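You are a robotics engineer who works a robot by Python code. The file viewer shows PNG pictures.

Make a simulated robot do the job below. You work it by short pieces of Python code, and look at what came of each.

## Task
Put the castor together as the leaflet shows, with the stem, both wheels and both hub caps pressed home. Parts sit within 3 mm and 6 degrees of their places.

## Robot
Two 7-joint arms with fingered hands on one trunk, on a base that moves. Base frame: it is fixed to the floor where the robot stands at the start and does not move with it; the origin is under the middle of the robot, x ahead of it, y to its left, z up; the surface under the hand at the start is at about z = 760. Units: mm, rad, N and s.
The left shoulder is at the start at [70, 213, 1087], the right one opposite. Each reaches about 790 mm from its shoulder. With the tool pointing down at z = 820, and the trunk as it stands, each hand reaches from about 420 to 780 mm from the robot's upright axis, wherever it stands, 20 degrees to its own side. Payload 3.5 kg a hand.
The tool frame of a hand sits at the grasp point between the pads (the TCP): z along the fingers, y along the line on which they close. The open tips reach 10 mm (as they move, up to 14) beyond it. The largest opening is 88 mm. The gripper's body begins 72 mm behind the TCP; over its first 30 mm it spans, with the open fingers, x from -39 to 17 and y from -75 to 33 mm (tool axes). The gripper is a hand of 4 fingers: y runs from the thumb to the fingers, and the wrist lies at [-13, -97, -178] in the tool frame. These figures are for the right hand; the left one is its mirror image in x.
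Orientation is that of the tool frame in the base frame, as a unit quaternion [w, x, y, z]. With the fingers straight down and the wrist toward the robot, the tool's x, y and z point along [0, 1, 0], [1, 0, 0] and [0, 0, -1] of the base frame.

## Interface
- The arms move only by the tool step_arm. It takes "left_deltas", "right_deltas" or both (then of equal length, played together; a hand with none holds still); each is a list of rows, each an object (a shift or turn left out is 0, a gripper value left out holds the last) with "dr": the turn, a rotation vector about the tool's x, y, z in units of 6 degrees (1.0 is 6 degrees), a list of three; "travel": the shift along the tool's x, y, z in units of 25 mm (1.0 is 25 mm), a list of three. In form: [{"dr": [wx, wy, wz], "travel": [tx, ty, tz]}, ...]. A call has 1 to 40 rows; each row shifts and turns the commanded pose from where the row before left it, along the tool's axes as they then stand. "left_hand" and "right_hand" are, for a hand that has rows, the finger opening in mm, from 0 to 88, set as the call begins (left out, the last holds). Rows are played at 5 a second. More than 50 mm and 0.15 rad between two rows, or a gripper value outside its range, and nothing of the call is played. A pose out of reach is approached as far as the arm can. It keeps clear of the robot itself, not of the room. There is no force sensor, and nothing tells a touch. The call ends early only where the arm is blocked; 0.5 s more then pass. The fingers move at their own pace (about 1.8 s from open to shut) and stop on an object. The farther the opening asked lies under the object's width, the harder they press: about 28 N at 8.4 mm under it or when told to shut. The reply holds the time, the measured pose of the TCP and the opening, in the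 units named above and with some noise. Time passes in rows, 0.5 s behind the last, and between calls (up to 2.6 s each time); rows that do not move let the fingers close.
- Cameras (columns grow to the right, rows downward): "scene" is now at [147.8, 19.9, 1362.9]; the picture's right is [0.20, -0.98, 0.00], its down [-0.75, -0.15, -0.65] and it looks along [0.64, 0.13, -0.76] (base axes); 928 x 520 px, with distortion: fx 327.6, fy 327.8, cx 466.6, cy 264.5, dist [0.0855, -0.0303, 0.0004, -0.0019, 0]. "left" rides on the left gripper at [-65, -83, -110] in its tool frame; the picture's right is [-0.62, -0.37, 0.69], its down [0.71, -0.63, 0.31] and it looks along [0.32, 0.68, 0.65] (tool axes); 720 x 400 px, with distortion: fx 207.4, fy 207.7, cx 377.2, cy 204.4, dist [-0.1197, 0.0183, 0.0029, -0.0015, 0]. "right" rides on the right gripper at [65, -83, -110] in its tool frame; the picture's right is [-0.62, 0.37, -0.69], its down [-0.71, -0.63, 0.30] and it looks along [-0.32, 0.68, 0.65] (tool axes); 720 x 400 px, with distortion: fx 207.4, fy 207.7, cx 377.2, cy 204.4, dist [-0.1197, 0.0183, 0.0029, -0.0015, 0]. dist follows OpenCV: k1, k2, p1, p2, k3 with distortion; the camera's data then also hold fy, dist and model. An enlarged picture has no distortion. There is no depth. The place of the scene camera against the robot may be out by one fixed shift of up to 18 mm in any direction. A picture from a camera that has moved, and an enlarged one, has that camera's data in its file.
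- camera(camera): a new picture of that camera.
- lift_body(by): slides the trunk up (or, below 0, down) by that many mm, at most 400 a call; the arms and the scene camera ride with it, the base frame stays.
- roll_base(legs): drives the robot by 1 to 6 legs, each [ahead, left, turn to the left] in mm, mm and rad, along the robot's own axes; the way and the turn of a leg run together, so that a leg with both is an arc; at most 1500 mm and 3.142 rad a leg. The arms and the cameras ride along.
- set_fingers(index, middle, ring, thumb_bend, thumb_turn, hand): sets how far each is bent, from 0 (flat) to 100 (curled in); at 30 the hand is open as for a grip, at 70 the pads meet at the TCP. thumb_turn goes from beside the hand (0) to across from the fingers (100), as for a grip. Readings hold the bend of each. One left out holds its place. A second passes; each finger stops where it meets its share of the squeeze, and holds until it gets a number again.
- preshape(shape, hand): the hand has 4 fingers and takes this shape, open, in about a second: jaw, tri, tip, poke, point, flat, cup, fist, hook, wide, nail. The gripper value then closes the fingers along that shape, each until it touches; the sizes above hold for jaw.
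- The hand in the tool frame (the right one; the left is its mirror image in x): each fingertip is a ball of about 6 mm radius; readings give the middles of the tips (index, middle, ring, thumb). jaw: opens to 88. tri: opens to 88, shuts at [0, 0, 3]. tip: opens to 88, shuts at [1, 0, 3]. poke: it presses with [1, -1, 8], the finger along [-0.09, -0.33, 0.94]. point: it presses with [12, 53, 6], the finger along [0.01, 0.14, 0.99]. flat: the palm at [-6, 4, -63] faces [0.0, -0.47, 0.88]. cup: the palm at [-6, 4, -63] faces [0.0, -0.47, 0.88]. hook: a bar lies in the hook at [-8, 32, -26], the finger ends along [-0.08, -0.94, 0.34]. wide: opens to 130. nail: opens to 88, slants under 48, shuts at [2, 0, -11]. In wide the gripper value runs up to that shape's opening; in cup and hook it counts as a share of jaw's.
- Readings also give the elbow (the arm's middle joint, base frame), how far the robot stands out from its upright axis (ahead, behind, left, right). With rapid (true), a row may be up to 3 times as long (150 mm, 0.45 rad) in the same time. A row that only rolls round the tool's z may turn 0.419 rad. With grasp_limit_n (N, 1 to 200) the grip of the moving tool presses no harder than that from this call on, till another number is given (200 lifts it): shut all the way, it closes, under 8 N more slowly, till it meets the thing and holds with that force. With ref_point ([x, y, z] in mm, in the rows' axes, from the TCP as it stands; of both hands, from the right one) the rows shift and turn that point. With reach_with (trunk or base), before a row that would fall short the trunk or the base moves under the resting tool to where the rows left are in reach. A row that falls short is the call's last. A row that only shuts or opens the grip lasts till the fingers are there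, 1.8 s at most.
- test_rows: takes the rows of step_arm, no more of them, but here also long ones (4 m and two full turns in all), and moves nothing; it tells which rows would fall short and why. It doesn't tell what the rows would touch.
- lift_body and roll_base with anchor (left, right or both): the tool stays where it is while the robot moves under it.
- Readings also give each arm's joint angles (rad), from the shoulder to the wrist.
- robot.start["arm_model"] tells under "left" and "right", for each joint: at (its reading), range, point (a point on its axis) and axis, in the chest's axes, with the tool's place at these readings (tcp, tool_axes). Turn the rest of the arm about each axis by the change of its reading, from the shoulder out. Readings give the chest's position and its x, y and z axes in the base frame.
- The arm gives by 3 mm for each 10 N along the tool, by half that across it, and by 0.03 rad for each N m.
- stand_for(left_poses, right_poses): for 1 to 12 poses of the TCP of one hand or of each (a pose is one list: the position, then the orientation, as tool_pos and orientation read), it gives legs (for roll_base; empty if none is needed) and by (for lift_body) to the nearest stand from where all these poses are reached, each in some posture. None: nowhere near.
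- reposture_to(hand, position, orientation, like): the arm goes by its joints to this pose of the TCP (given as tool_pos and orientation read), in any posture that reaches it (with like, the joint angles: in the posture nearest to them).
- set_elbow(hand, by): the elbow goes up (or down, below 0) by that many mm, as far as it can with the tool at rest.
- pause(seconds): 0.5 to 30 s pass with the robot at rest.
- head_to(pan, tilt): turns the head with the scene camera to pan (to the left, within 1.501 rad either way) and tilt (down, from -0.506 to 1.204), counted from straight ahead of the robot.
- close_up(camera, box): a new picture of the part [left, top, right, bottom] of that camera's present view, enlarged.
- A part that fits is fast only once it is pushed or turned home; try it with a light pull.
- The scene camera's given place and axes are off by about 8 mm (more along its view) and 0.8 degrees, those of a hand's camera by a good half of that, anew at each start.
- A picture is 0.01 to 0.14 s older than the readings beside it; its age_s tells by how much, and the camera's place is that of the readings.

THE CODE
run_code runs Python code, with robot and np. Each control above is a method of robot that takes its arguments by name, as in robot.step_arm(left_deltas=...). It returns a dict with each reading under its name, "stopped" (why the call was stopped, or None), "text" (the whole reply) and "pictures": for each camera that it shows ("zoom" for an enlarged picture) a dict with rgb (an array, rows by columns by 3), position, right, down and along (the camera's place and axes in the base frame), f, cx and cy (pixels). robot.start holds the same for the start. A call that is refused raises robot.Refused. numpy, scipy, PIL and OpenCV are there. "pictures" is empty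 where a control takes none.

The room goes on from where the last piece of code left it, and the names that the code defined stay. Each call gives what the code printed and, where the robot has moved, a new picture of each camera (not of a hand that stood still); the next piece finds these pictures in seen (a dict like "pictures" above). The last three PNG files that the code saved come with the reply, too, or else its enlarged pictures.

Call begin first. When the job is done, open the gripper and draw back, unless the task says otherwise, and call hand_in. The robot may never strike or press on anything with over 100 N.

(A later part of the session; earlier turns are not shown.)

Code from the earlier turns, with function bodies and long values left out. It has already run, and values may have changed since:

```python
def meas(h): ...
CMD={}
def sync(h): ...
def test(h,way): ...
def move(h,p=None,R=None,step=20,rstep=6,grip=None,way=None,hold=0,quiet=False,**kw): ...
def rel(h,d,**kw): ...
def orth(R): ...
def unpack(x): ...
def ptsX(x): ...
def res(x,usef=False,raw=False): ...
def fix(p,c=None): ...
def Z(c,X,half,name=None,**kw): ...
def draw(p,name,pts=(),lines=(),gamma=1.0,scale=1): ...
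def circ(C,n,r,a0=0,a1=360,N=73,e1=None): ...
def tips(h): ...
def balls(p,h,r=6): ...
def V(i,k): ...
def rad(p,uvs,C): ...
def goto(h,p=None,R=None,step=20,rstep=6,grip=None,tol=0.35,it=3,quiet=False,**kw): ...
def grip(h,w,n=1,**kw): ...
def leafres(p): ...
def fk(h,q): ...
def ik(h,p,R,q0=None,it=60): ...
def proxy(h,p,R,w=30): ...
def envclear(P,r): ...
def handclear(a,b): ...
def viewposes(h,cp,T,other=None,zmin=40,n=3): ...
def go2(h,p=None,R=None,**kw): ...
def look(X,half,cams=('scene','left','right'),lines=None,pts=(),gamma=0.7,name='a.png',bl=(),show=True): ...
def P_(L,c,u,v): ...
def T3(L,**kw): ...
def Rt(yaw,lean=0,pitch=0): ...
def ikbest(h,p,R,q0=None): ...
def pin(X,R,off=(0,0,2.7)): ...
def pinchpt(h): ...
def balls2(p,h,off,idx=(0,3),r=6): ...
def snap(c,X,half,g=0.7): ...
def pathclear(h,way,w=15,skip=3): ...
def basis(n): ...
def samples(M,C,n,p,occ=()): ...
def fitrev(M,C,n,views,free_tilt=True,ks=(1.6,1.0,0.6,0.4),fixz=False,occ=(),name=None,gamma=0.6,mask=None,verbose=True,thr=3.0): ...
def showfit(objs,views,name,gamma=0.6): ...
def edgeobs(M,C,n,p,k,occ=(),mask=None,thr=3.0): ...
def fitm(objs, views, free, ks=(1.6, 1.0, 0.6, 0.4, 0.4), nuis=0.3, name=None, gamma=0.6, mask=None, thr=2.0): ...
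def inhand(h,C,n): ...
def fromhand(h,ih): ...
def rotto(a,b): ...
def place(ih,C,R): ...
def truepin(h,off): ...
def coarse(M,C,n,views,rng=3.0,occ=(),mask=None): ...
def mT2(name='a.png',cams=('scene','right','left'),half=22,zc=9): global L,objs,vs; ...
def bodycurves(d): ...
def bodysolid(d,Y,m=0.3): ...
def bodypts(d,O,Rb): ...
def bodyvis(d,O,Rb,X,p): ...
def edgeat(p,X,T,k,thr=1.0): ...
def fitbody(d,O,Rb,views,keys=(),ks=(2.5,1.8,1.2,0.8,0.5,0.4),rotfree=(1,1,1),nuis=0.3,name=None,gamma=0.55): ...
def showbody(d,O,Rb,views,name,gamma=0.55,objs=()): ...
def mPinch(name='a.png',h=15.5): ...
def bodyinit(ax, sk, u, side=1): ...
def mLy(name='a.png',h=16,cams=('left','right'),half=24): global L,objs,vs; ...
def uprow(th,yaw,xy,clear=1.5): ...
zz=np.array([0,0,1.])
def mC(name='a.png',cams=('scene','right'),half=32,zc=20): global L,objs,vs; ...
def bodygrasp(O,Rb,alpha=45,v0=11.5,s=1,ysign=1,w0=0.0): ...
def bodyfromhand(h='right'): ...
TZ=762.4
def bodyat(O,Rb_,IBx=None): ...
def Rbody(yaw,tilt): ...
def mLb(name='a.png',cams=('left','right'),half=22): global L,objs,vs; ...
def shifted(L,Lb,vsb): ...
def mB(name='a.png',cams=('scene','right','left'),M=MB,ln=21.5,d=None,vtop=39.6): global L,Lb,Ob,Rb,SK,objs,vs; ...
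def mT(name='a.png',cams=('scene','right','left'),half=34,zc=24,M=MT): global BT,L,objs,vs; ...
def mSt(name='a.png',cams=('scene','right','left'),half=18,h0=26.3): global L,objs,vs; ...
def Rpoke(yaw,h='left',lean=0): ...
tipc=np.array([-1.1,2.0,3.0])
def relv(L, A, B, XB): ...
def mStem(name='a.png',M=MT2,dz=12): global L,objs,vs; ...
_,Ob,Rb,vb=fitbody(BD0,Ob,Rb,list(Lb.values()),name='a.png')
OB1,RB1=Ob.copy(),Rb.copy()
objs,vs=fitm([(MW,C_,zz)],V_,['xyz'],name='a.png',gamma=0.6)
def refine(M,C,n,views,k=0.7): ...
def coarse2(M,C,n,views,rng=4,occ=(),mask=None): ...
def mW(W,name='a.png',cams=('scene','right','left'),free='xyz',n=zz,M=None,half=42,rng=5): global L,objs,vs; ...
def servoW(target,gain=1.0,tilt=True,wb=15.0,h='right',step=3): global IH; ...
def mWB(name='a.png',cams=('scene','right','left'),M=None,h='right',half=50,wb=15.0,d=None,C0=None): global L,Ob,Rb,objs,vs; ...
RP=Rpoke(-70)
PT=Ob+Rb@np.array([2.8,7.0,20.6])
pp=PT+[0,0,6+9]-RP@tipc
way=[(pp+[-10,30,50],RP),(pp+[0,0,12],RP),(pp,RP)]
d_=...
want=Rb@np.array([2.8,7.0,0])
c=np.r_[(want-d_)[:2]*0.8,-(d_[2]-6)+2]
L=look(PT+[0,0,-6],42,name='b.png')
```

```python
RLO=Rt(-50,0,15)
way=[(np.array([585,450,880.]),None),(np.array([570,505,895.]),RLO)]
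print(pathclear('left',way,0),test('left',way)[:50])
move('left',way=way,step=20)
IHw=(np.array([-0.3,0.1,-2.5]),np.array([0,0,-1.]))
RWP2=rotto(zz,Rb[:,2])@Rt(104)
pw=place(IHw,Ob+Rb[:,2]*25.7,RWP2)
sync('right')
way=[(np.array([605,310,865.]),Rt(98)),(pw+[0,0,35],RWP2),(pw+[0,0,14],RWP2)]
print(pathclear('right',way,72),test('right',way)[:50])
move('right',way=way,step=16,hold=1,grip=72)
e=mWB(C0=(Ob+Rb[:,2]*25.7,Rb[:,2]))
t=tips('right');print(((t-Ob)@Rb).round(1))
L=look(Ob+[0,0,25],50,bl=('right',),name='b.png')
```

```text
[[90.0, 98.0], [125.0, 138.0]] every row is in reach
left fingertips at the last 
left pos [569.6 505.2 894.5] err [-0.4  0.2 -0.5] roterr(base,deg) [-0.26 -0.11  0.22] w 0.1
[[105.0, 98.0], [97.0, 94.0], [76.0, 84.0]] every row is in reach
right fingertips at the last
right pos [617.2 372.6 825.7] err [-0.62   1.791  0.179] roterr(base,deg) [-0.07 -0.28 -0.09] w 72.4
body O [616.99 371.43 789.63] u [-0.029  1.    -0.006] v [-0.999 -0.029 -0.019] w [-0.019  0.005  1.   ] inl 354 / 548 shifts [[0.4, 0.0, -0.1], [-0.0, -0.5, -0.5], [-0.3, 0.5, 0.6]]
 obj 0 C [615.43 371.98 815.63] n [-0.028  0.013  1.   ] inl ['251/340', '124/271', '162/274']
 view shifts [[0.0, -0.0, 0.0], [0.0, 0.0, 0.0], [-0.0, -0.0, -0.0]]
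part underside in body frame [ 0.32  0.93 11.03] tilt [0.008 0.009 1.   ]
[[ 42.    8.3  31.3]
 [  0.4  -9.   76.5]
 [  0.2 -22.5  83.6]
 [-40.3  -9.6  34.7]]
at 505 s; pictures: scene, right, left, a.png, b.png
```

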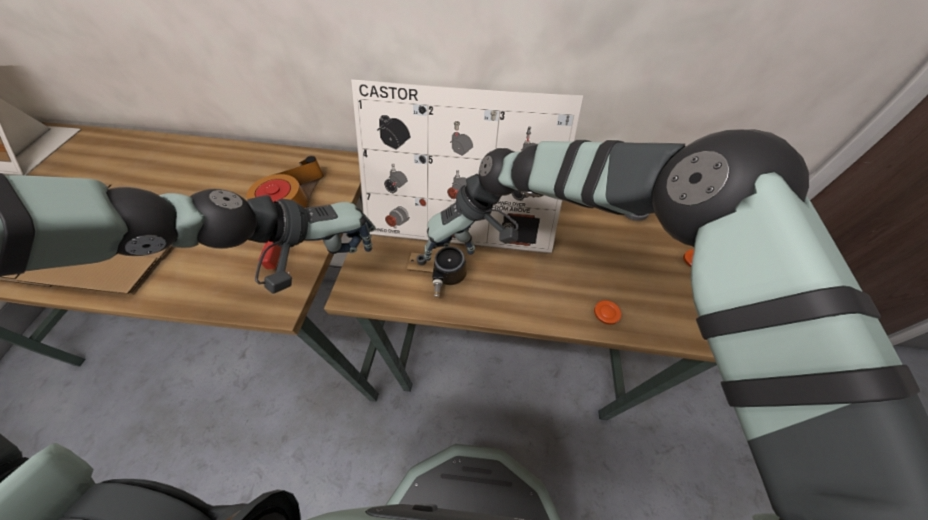

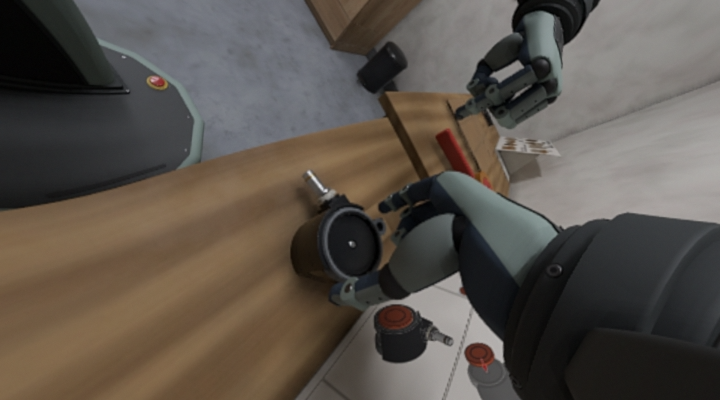

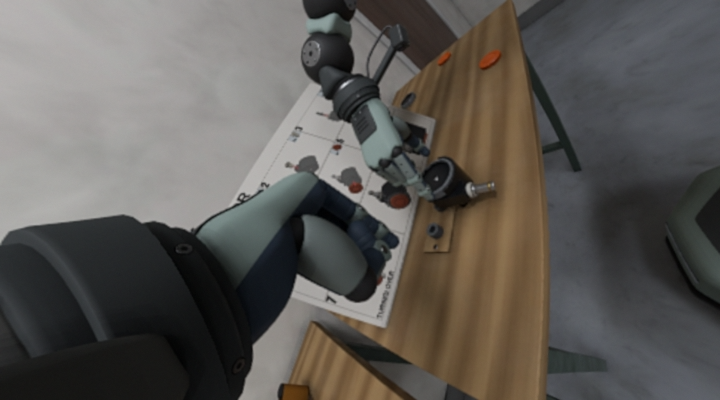

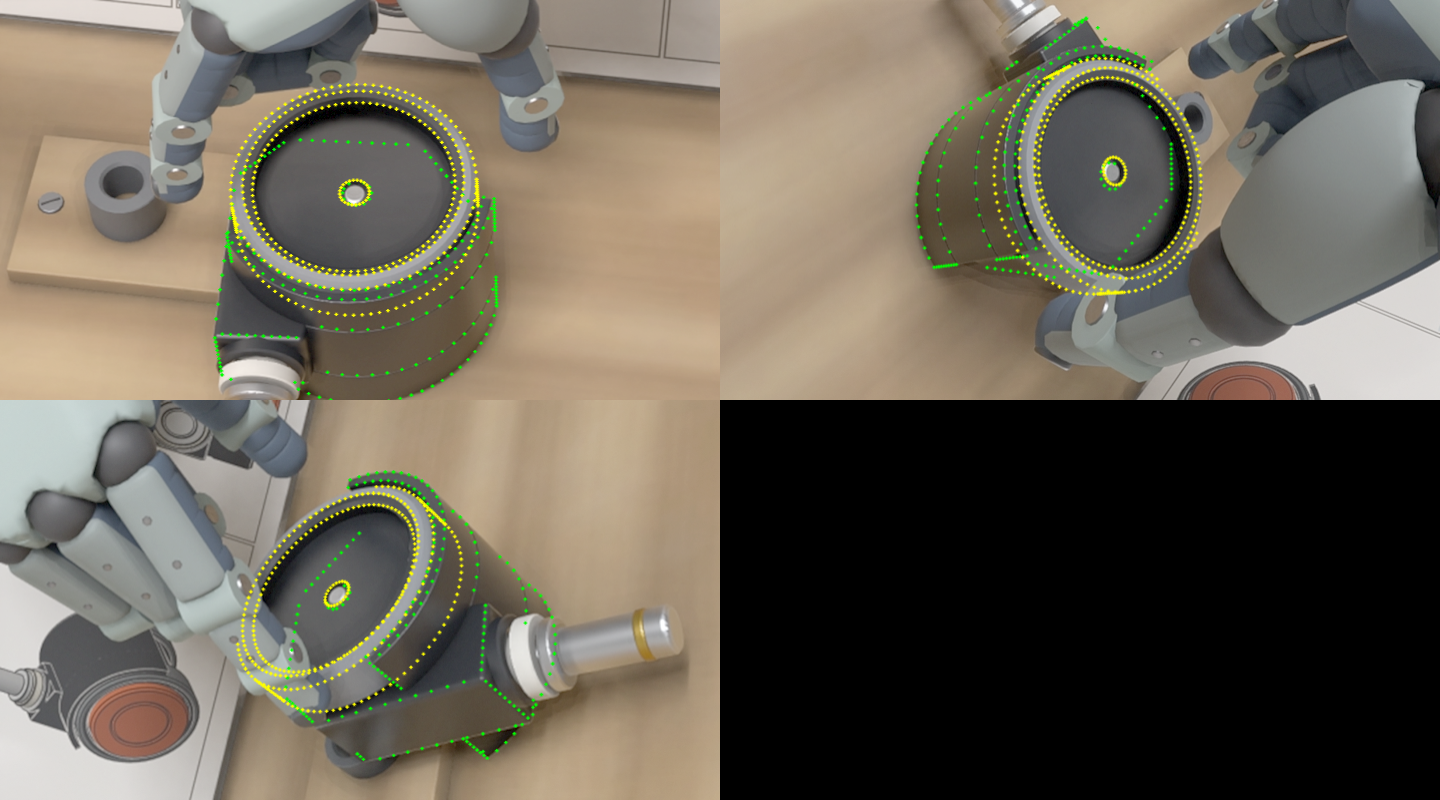

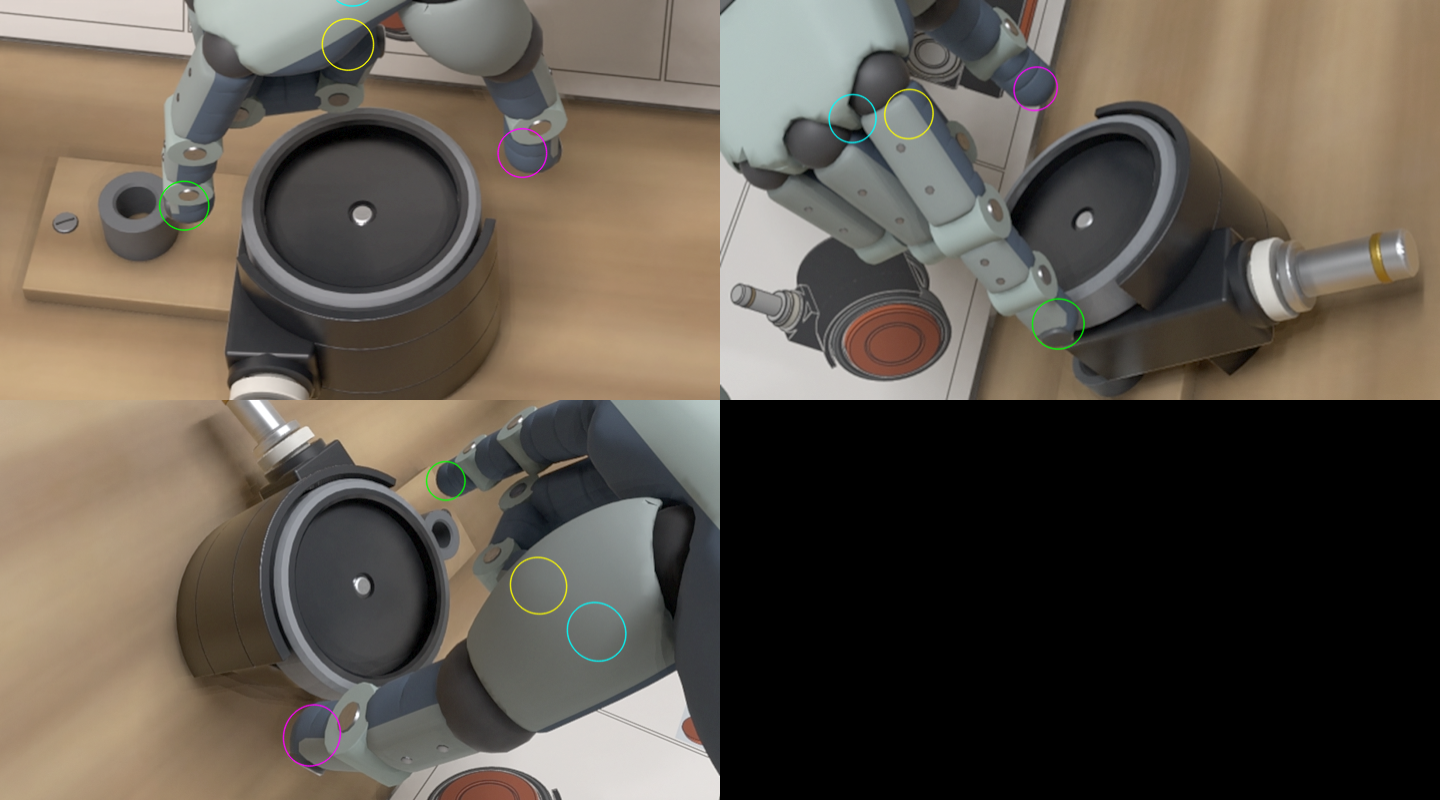

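```python
rel('right',[0.2,-0.3,-13.3],step=4,hold=1)
grip('right',0,7,grasp_limit_n=4)
e=mWB(C0=(Ob+Rb[:,2]*25.7,Rb[:,2]),name='b.png')
IH=inhand('right',objs[0][1],objs[0][2])
rel('right',[0,0,4],step=1.2,hold=1)
Ob=Ob+[0,0,2]
e=mWB()
```

```text
right pos [618.9 372.9 813.6] err [0.88  2.391 1.379] roterr(base,deg) [-0.07 -0.28 -0.22] w 72.4
right w 55.7 [[0.6, 34.6, 3.1], [-6.5, -2.8, -45.9], [-21.6, -4.8, -51.9], [0.0, -34.5, 2.7]] [44.0, 98.0, 100.0, 45.0, 100.0]
body O [616.64 372.24 790.52] u [-0.037  0.999 -0.015] v [-0.999 -0.038 -0.033] w [-0.033  0.014  0.999] inl 403 / 565 shifts [[-0.3, 0.4, 0.2], [0.2, -0.7, 0.2], [0.1, 0.3, -0.4]]
 obj 0 C [615.7  372.63 815.8 ] n [-0.031  0.018  0.999] inl ['225/320', '197/256', '179/266']
 view shifts [[0.0, -0.0, 0.0], [-0.0, -0.0, -0.0], [0.0, 0.0, 0.0]]
part underside in body frame [-0.02  0.14 10.31] tilt [ 0.004 -0.003  1.   ]
right pos [619.  372.2 814.6] err [ 0.98   1.691 -1.621] roterr(base,deg) [-0.08 -0.16 -0.09] w 55.2
body O [619.61 371.97 792.43] u [-0.064  0.998  0.003] v [-0.992 -0.064 -0.112] w [-0.111 -0.01   0.994] inl 383 / 566 shifts [[-0.4, -0.2, 0.0], [0.8, -0.1, -0.0], [-0.4, 0.3, -0.0]]
 obj 0 C [616.59 371.63 817.86] n [-0.103 -0.006  0.995] inl ['244/332', '102/254', '191/268']
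 view shifts [[-0.0, -0.0, -0.0], [0.0, 0.0, 0.0], [0.0, 0.0, -0.0]]
part underside in body frame [-0.13  0.31 10.61] tilt [ 0.004 -0.008  1.   ]
at 510 s; pictures: scene, right, b.png, a.png
```

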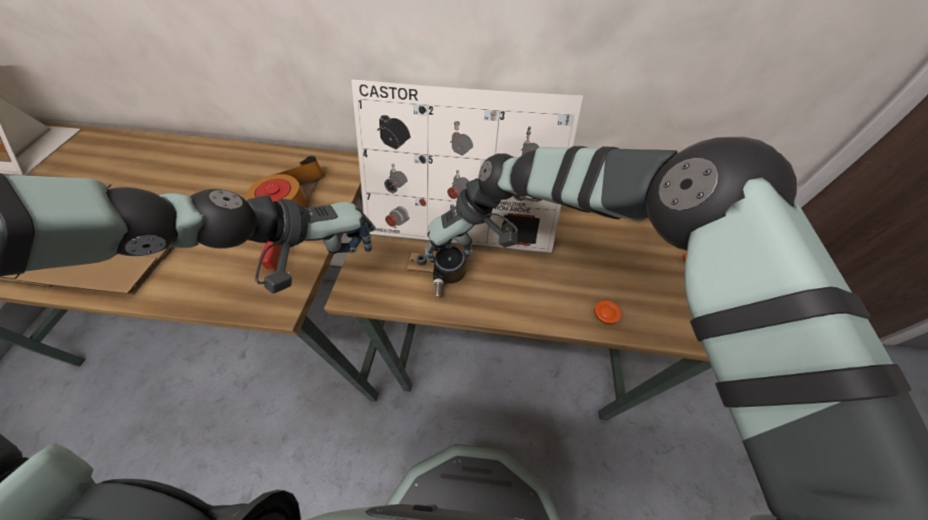

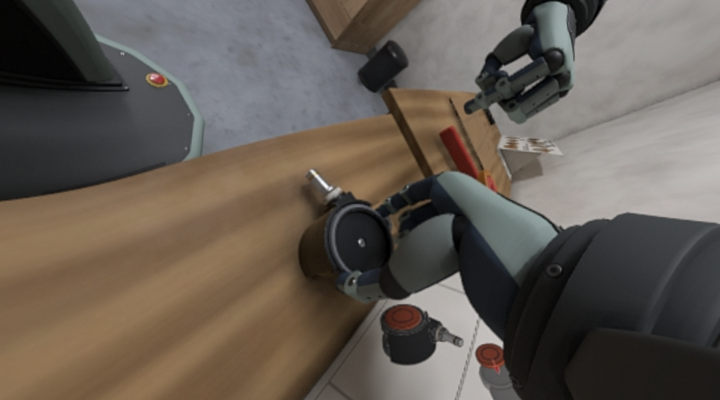

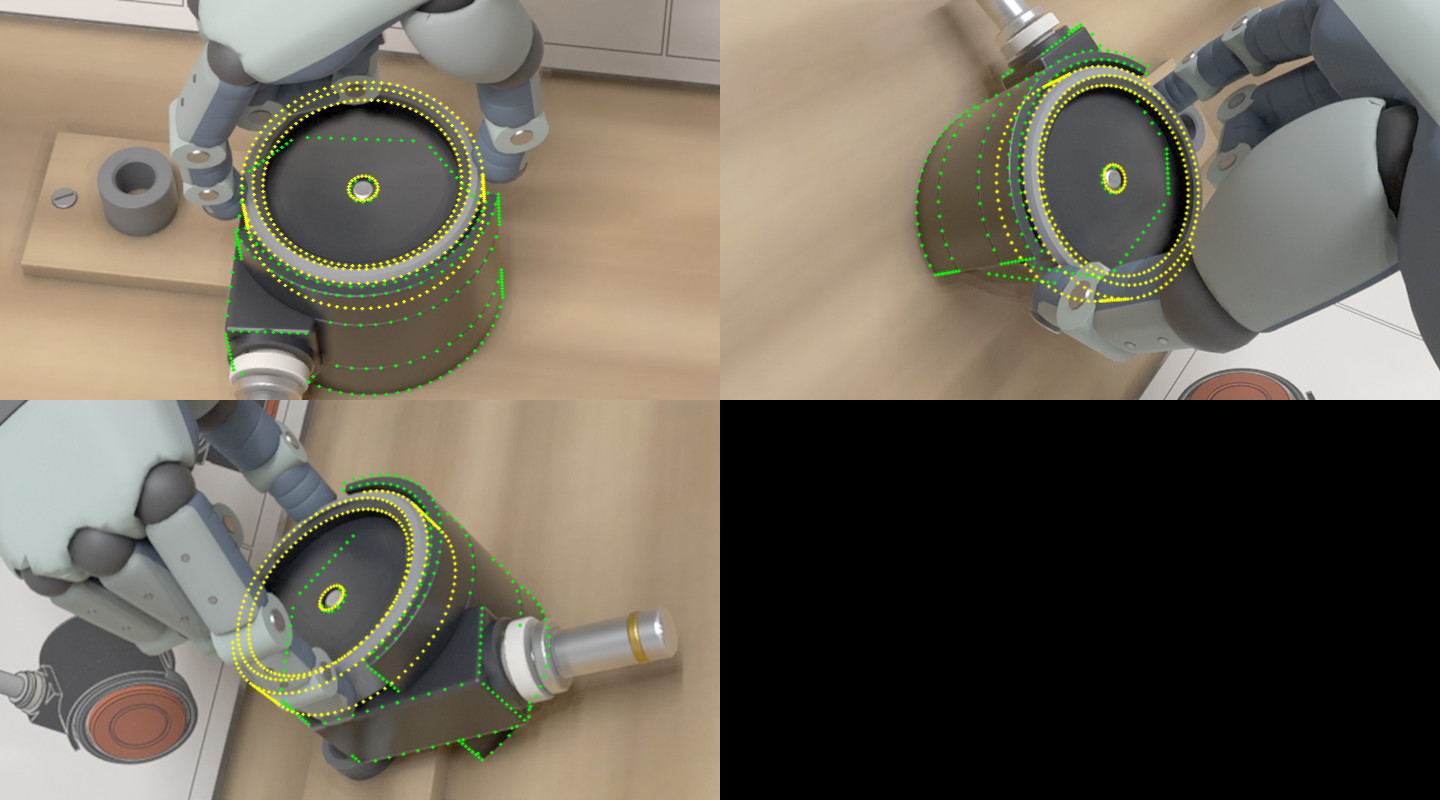

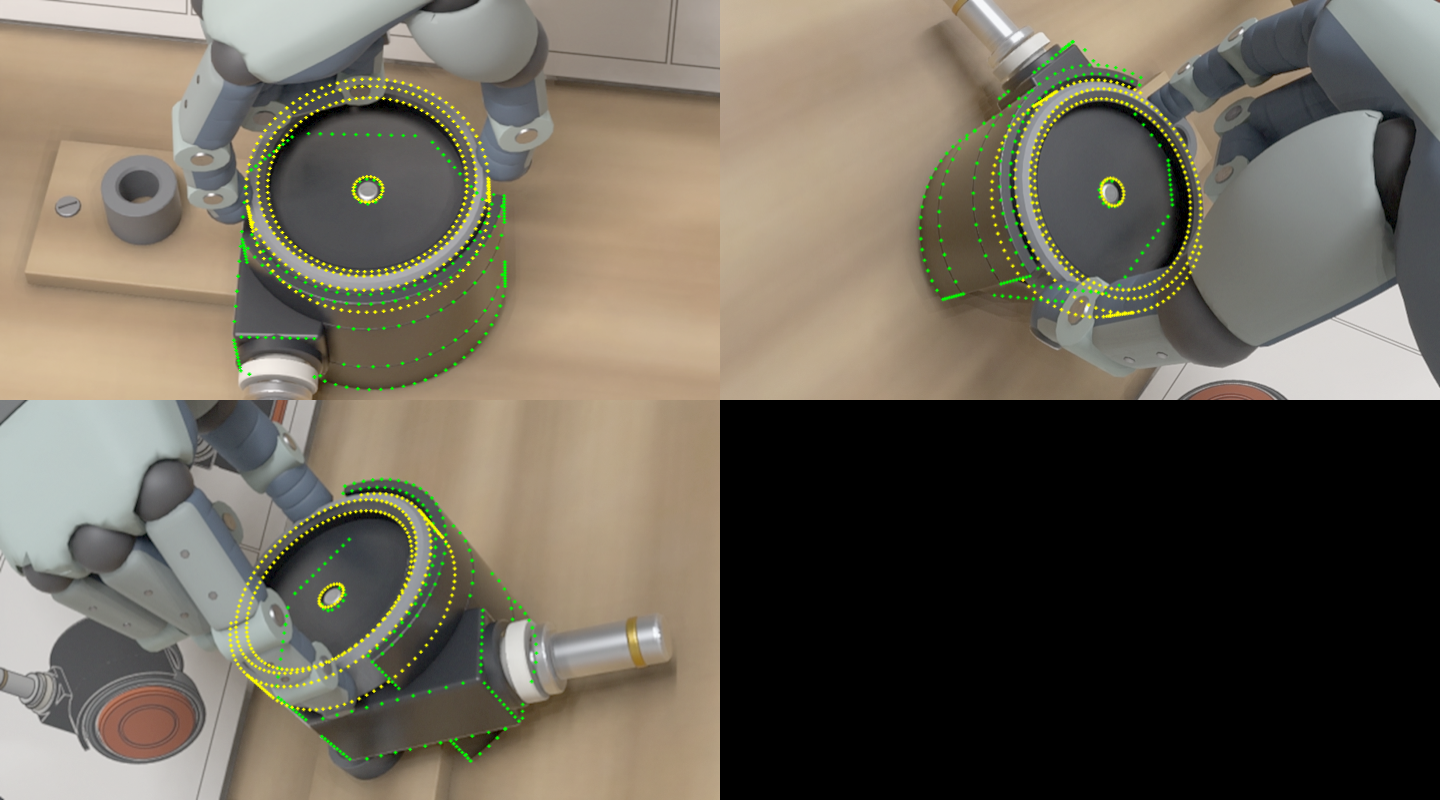

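```python
rel('right',[-1.2,0,-4.2],step=1.2,hold=1)
grip('right',64,3);grip('right',72,2)
rel('right',[0,0,35],step=8)
way=[(np.array([605,300,870.]),None),(np.array([600,235,850.]),Rt(80))]
move('right',way=way,step=20)
Ob,Rb=OB1+[1,0,0.5],RB1.copy()
e=mWB(C0=(Ob+Rb[:,2]*25.7,Rb[:,2]))
C1=np.array([550.7,57.9,TZ+8])
L=look(C1-[0,0,4],34,cams=('scene','left'),name='b.png')
```

```text
right pos [618.3 372.8 812.2] err [1.48  2.291 0.179] roterr(base,deg) [-0.07 -0.28 -0.22] w 54.8
right w 63.6 [[0.1, 38.4, 3.3], [-6.6, -3.1, -40.4], [-20.6, -5.9, -47.0], [0.4, -38.8, 2.1]] [40.0, 93.0, 95.0, 40.0, 100.0]
right w 71.2 [[-0.5, 41.6, 2.9], [-6.6, -3.1, -40.4], [-20.6, -5.9, -47.0], [0.3, -43.8, 2.9]] [37.0, 93.0, 95.0, 37.0, 100.0]
right pos [617.2 372.5 845.8] err [ 0.38   1.991 -1.221] roterr(base,deg) [-0.08 -0.16 -0.22] w 71.2
right pos [598.6 236.7 849.6] err [-1.4  1.7 -0.4] roterr(base,deg) [-0.02 -0.23  0.13] w 71.2
body O [617.87 371.46 789.1 ] u [-0.053  0.999 -0.015] v [-0.999 -0.053 -0.013] w [-0.014  0.014  1.   ] inl 360 / 541 shifts [[0.2, -0.1, 0.1], [-0.4, 0.3, -0.2], [0.3, -0.1, 0.1]]
 obj 0 C [616.51 371.9  814.97] n [-0.03   0.015  0.999] inl ['279/339', '146/295', '239/322']
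 view shifts [[0.0, -0.0, -0.0], [0.0, 0.0, 0.0], [-0.0, 0.0, -0.0]]
part underside in body frame [ 0.11  0.76 10.9 ] tilt [0.002 0.016 1.   ]
at 517 s; pictures: scene, right, a.png, b.png
```

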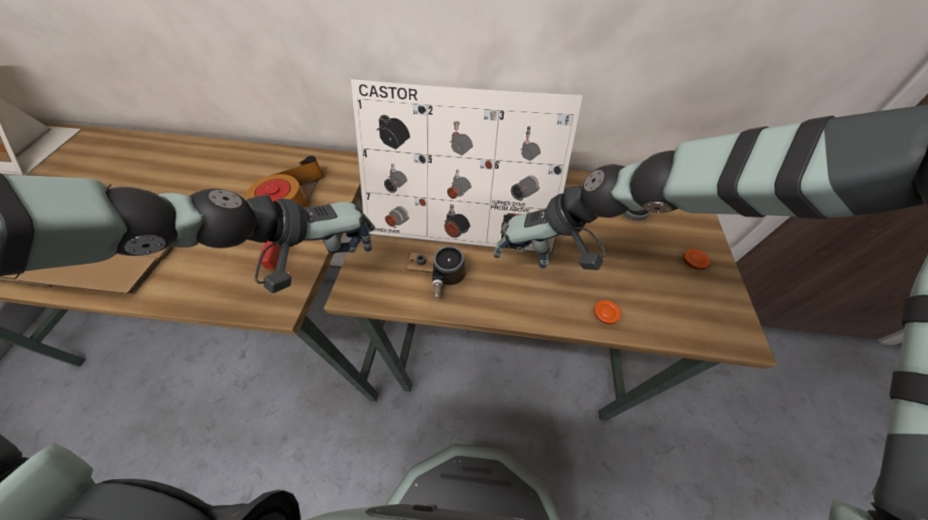

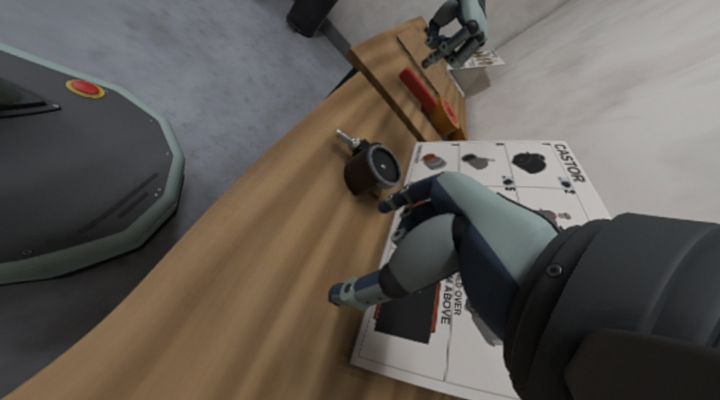

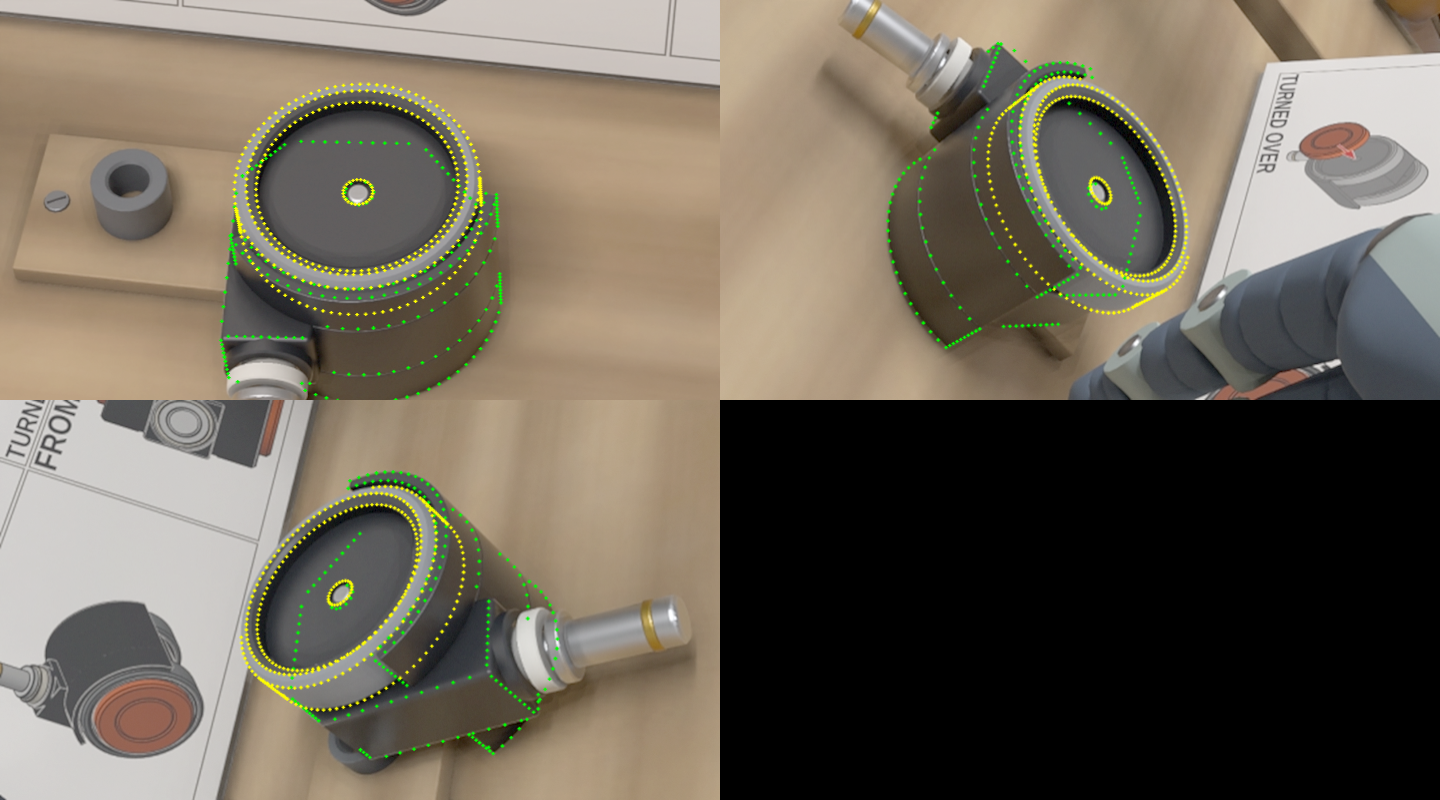

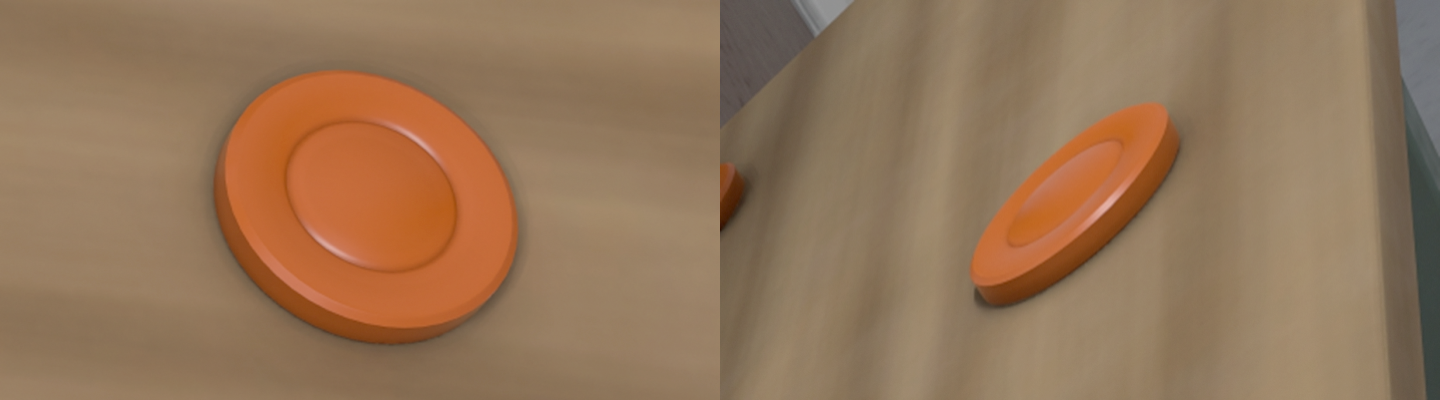

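```python
OB1,RB1=Ob.copy(),Rb.copy()
RC=Rt(60)
sync('right')
way=[(np.array([565,120,850.]),Rt(70)),(pin(C1+[0,0,22],RC),RC)]
pc_=pathclear('right',way,72);print(pc_,test('right',way)[:50])
if min(min(a) for a in pc_)>20:
    move('right',way=way,step=18,hold=1,grip=66)
MK={'circ':[(24.3,-1.0),(23.3,0),(24.3,-7.5),(13.6,0)],'sil':[(24.3,-1.5,-7)],'solid':[(0,24.3,-1.0,-8),(0,23.3,0,-1.2)]}
C_,n_=mW(C1,M=MK,half=32)
print(refine(MK,C_,zz,vs,1.0))
L=look(C_-[0,0,4],30,name='b.png')
```

```text
[[102.0, 99.0], [47.0, 91.0]] every row is in reach
right fingertips at the last
right pos [551.9  57.2 797.1] err [ 1.2 -0.7  2. ] roterr(base,deg) [ 0.23  0.41 -0.13] w 67.3
 obj 0 C [549.81  58.12 771.38] n [0. 0. 1.] inl ['160/282', '158/274', '168/258']
 view shifts [[-0.1, 0.0, 0.0], [-0.1, -0.0, -0.0], [0.2, 0.0, 0.0]]
[(np.float64(23.88), np.float64(-0.86)), (np.float64(23.9), np.float64(-0.8)), (np.float64(23.71), np.float64(-8.11)), (np.float64(13.9), np.float64(-0.14))]
at 520 s; pictures: scene, right, a.png, b.png
```

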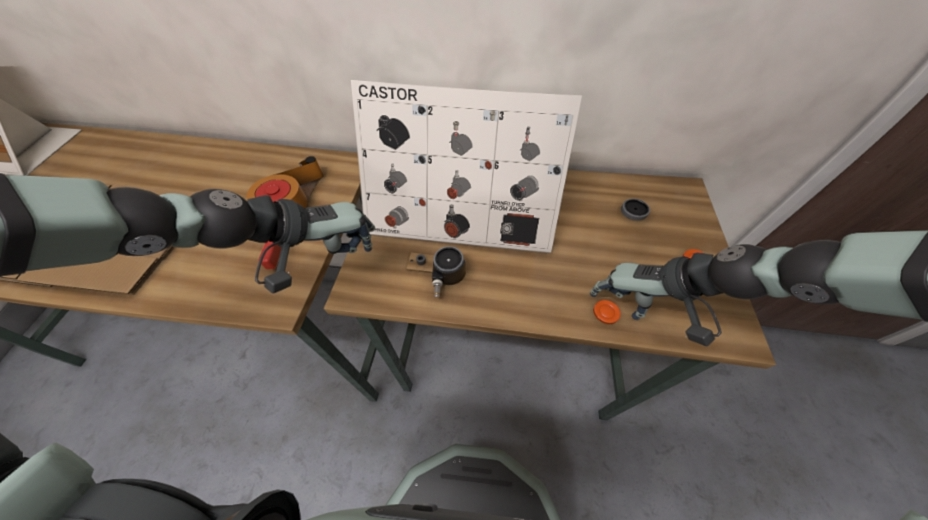

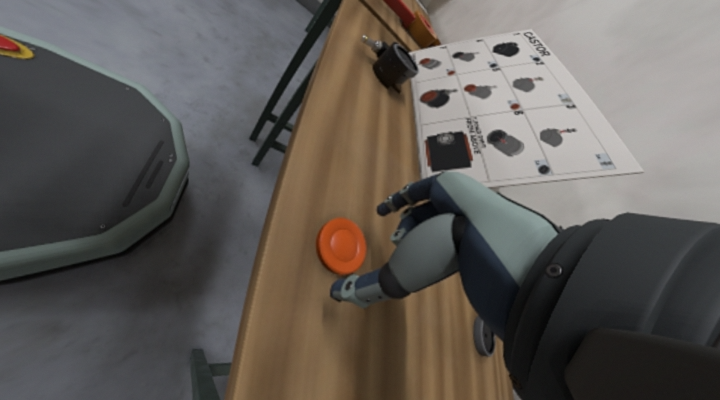

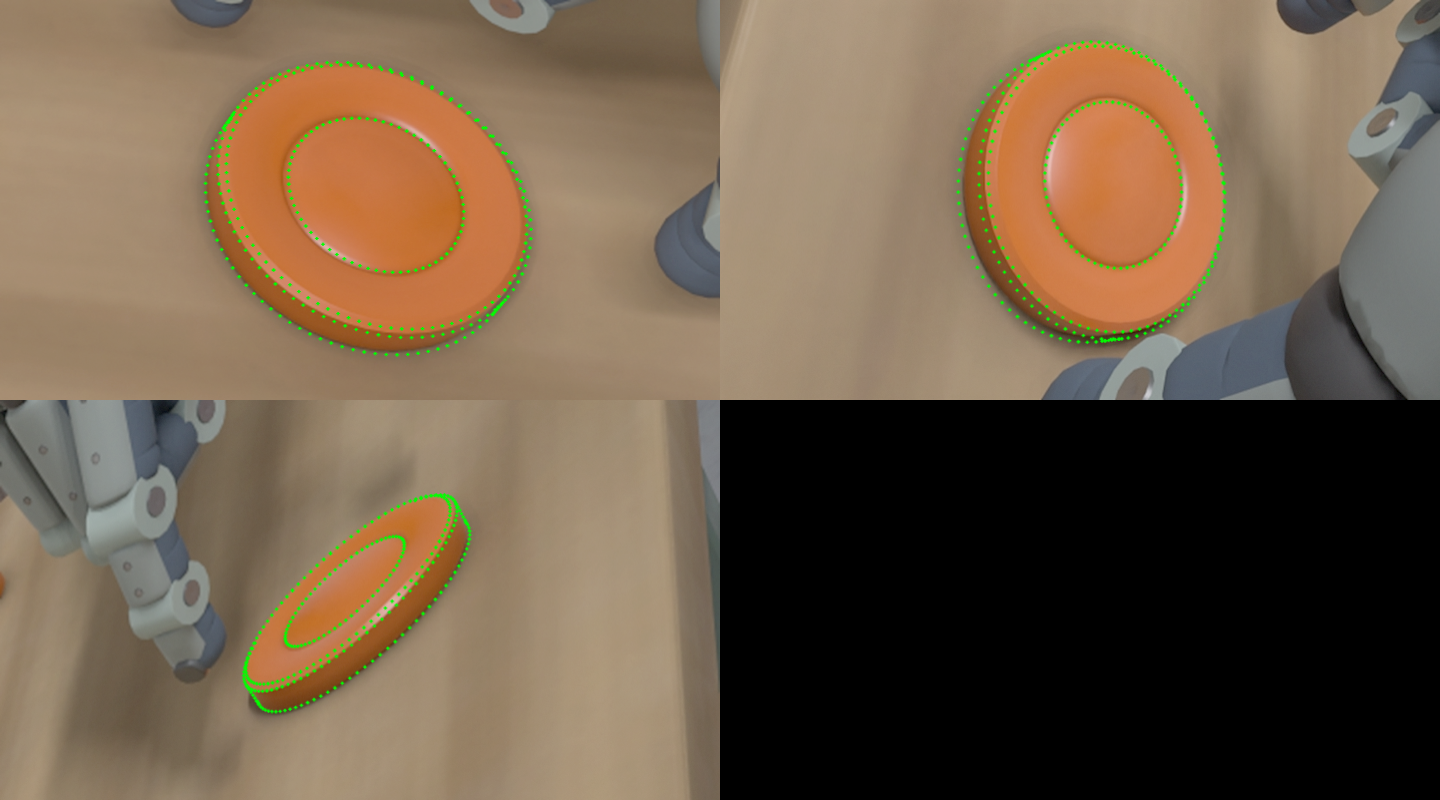

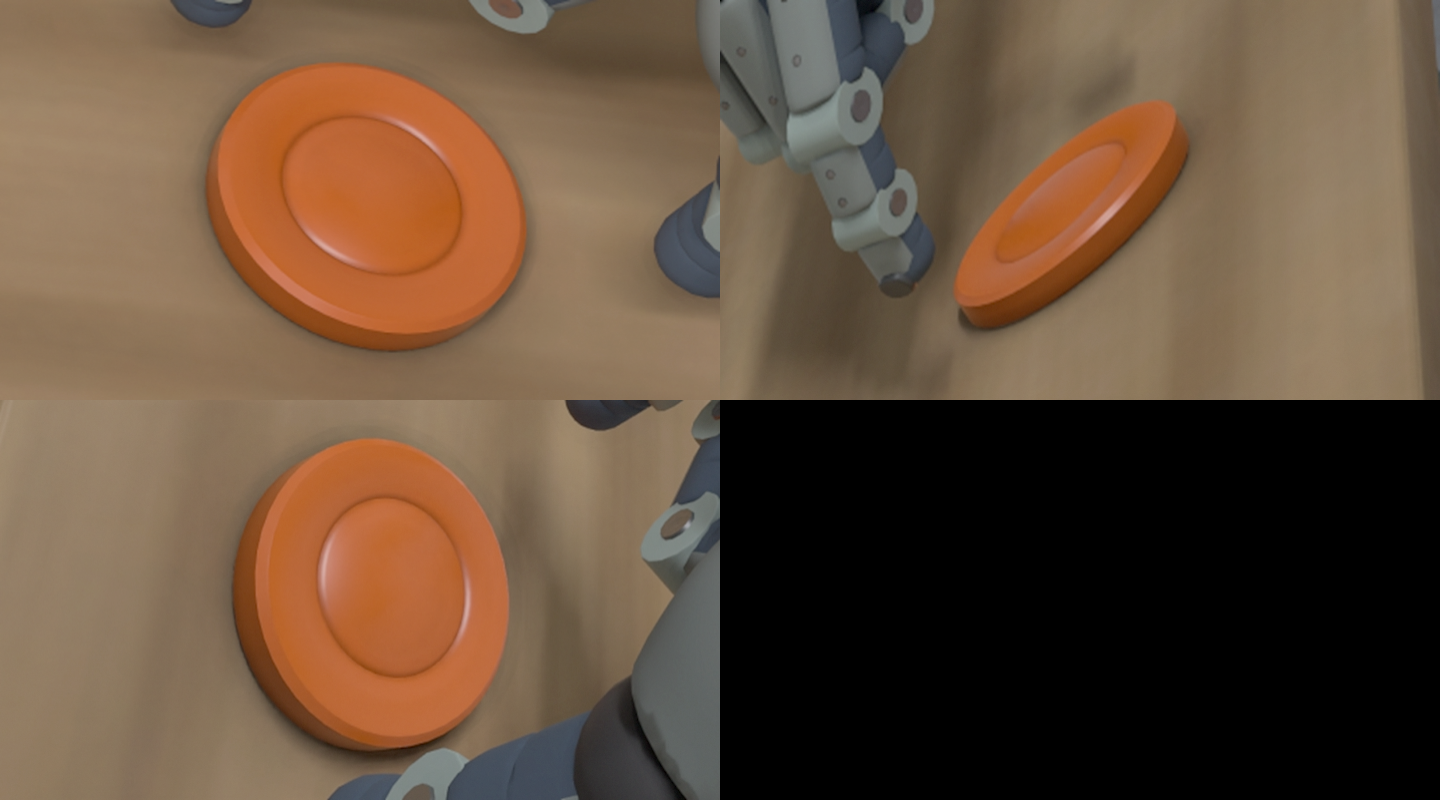

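```python
MK={'circ':[(23.9,-0.8),(23.8,-8.1),(13.9,-0.1)],'sil':[(23.9,-1.5,-7)],'solid':[(0,23.9,-0.9,-8.1),(0,23.0,0,-1.2)]}
C1=C_.copy()
p,R=meas('right');err=p-CMD['right'][0]
pg=pin(C1+[0,0,-2.0+2.0],RC,[0.3,0,3.0])-err*0.7
move('right',pg,RC,step=6,hold=1,grip=56)
grip('right',56,1)
C_,n_=mW(C1,M=MK,half=36)
t=tips('right');mid=(t[0]+t[3])/2;print('cap top - pinch mid (tool)',meas('right')[1].T@(C_-mid),t[[0,3]])
L=look(C_-[0,0,4],36,name='b.png',bl=('right',))
```

```text
right pos [549.3  59.8 772.4] err [ 0.071  1.341 -0.585] roterr(base,deg) [ 0.2   0.3  -0.27] w 57.4
right w 57.8 [[-0.4, 34.2, 3.2], [-7.0, -2.9, -38.7], [-21.8, -5.7, -46.7], [-0.5, -35.5, 3.1]] [44.0, 93.0, 95.0, 43.0, 100.0]
 obj 0 C [549.76  58.88 771.82] n [0. 0. 1.] inl ['190/215', '119/189', '128/183']
 view shifts [[-0.1, 0.0, -0.0], [0.0, -0.1, 0.2], [0.1, 0.1, -0.2]]
cap top - pinch mid (tool) [-0.59   0.183 -2.574] [[566.589  89.192 769.192]
 [531.691  28.857 769.301]]
at 522 s; pictures: scene, right, a.png, b.png
```

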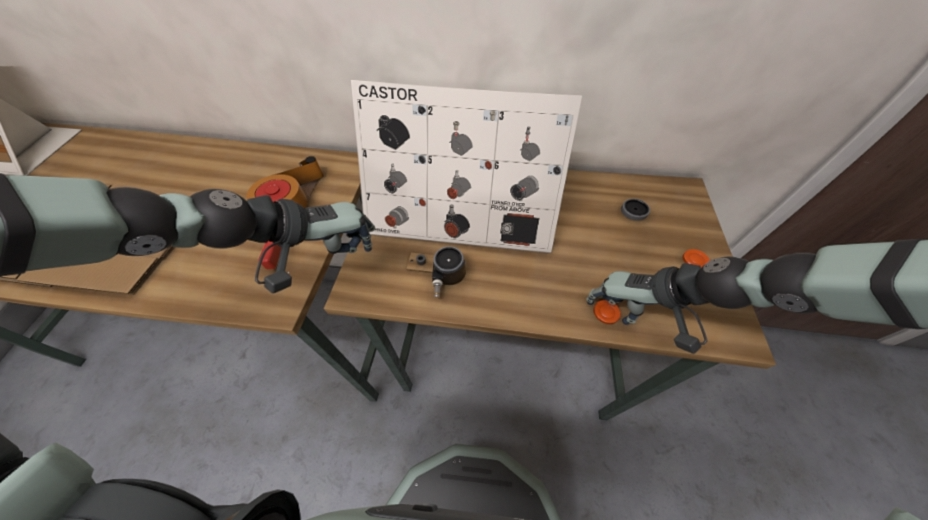

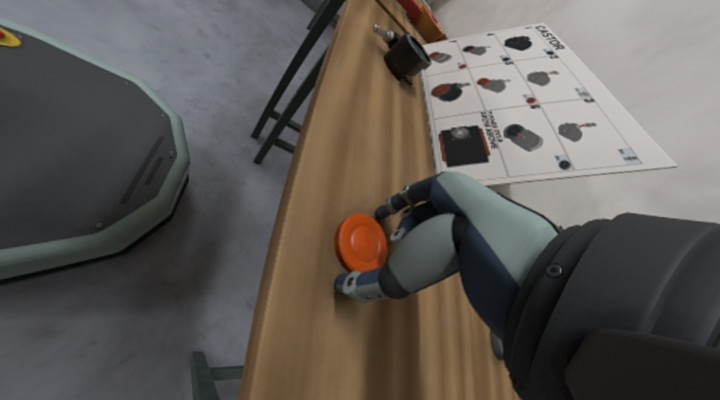

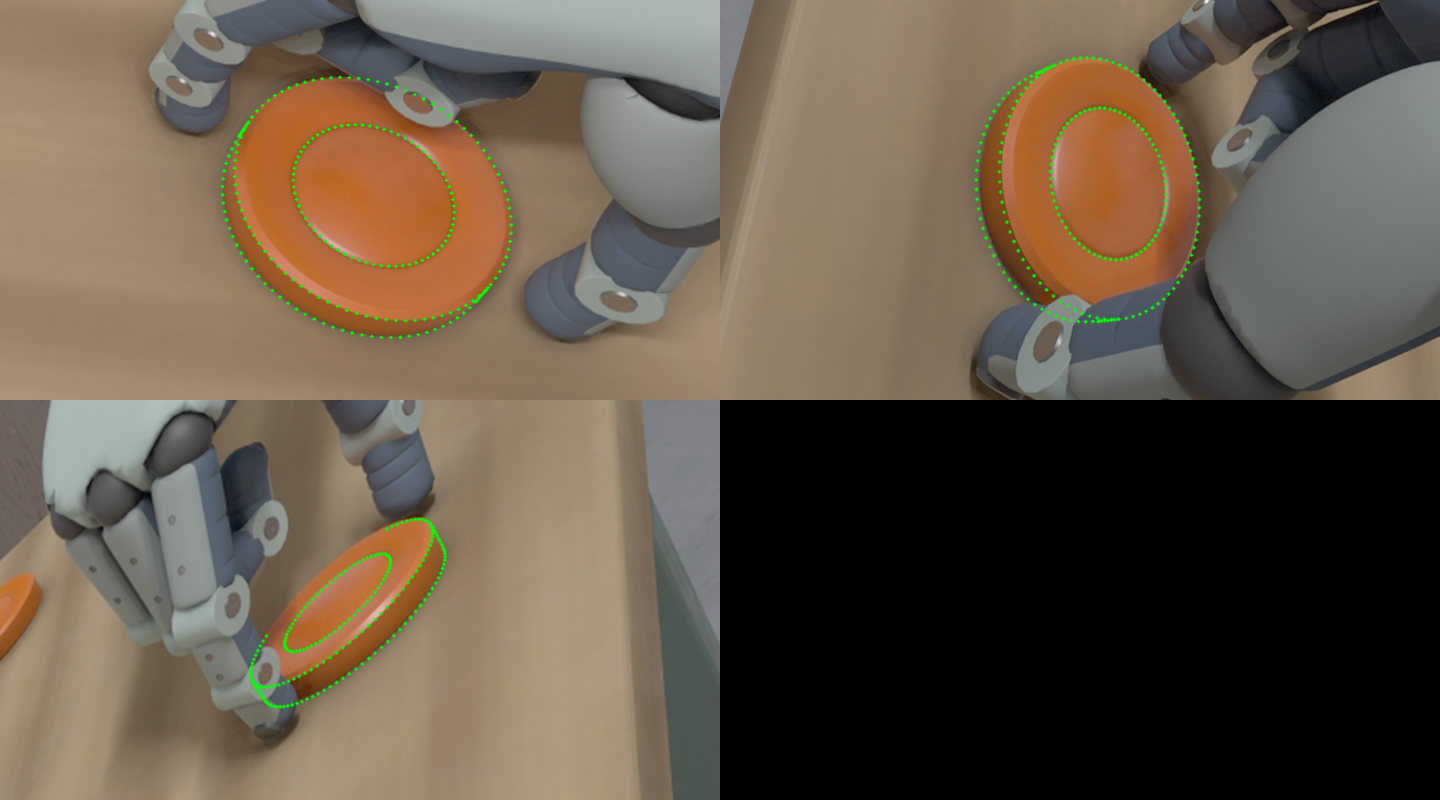

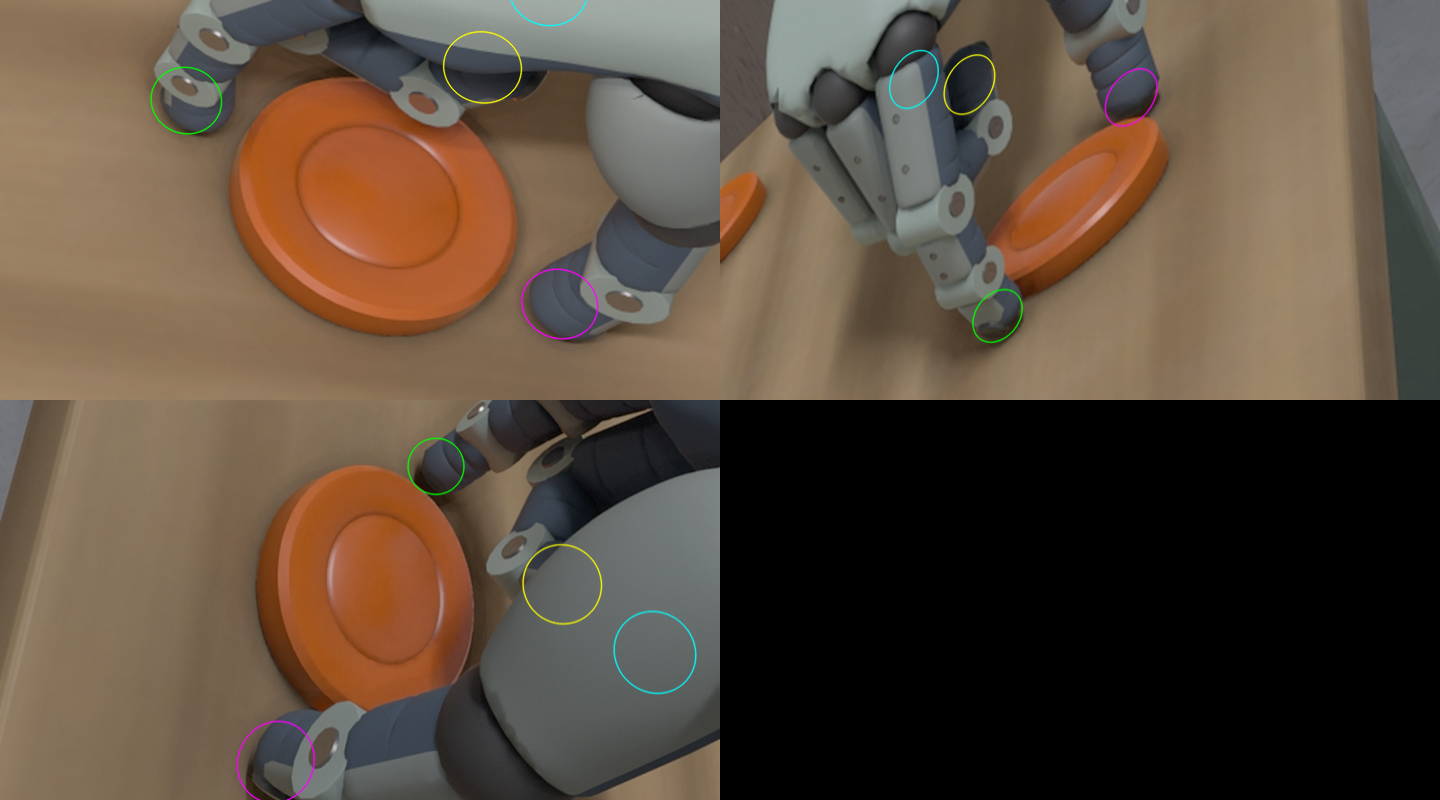

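```python
rel('right',[0.3,-0.2,-1.3],hold=1)
grip('right',0,7,grasp_limit_n=3.5)
C_,n_=mW(C1,M=MK,half=36,free='xyzt',name='b.png');IH=inhand('right',C_,n_);print(IH)
rel('right',[0,0,10],step=3,hold=1)
C_,n_=fromhand('right',IH)
C_,n_=mW(C_,M=MK,half=36,free='xyzt',n=n_);print(inhand('right',C_,n_))
```

```text
right pos [551.1  58.7 770.7] err [ 1.571  0.441 -0.985] roterr(base,deg) [ 0.23  0.41 -0.13] w 57.8
right w 43.5 [[0.1, 27.4, 3.1], [-6.8, -3.0, -45.2], [-21.7, -5.1, -50.9], [-0.2, -30.5, 2.9]] [51.0, 97.0, 99.0, 49.0, 100.0]
 obj 0 C [549.04  57.28 772.59] n [-0.001 -0.006  1.   ] inl ['183/212', '156/181', '123/179']
 view shifts [[-0.0, 0.0, 0.0], [-0.2, -0.1, -0.0], [0.3, 0.0, 0.0]]
(array([ 0.809, -2.336, -1.886]), array([ 0.006, -0.006, -1.   ]))
right pos [550.7  59.  779.6] err [ 1.171  0.741 -2.085] roterr(base,deg) [ 0.06  0.22 -0.27] w 43.5
 obj 0 C [548.8   57.93 782.29] n [-0.005 -0.009  1.   ] inl ['163/212', '147/182', '114/177']
 view shifts [[0.1, 0.1, 0.0], [-0.2, -0.1, -0.0], [0.1, -0.0, 0.0]]
(array([ 1.108, -1.884, -2.686]), array([ 0.004, -0.011, -1.   ]))
at 526 s; pictures: scene, right, b.png, a.png
```

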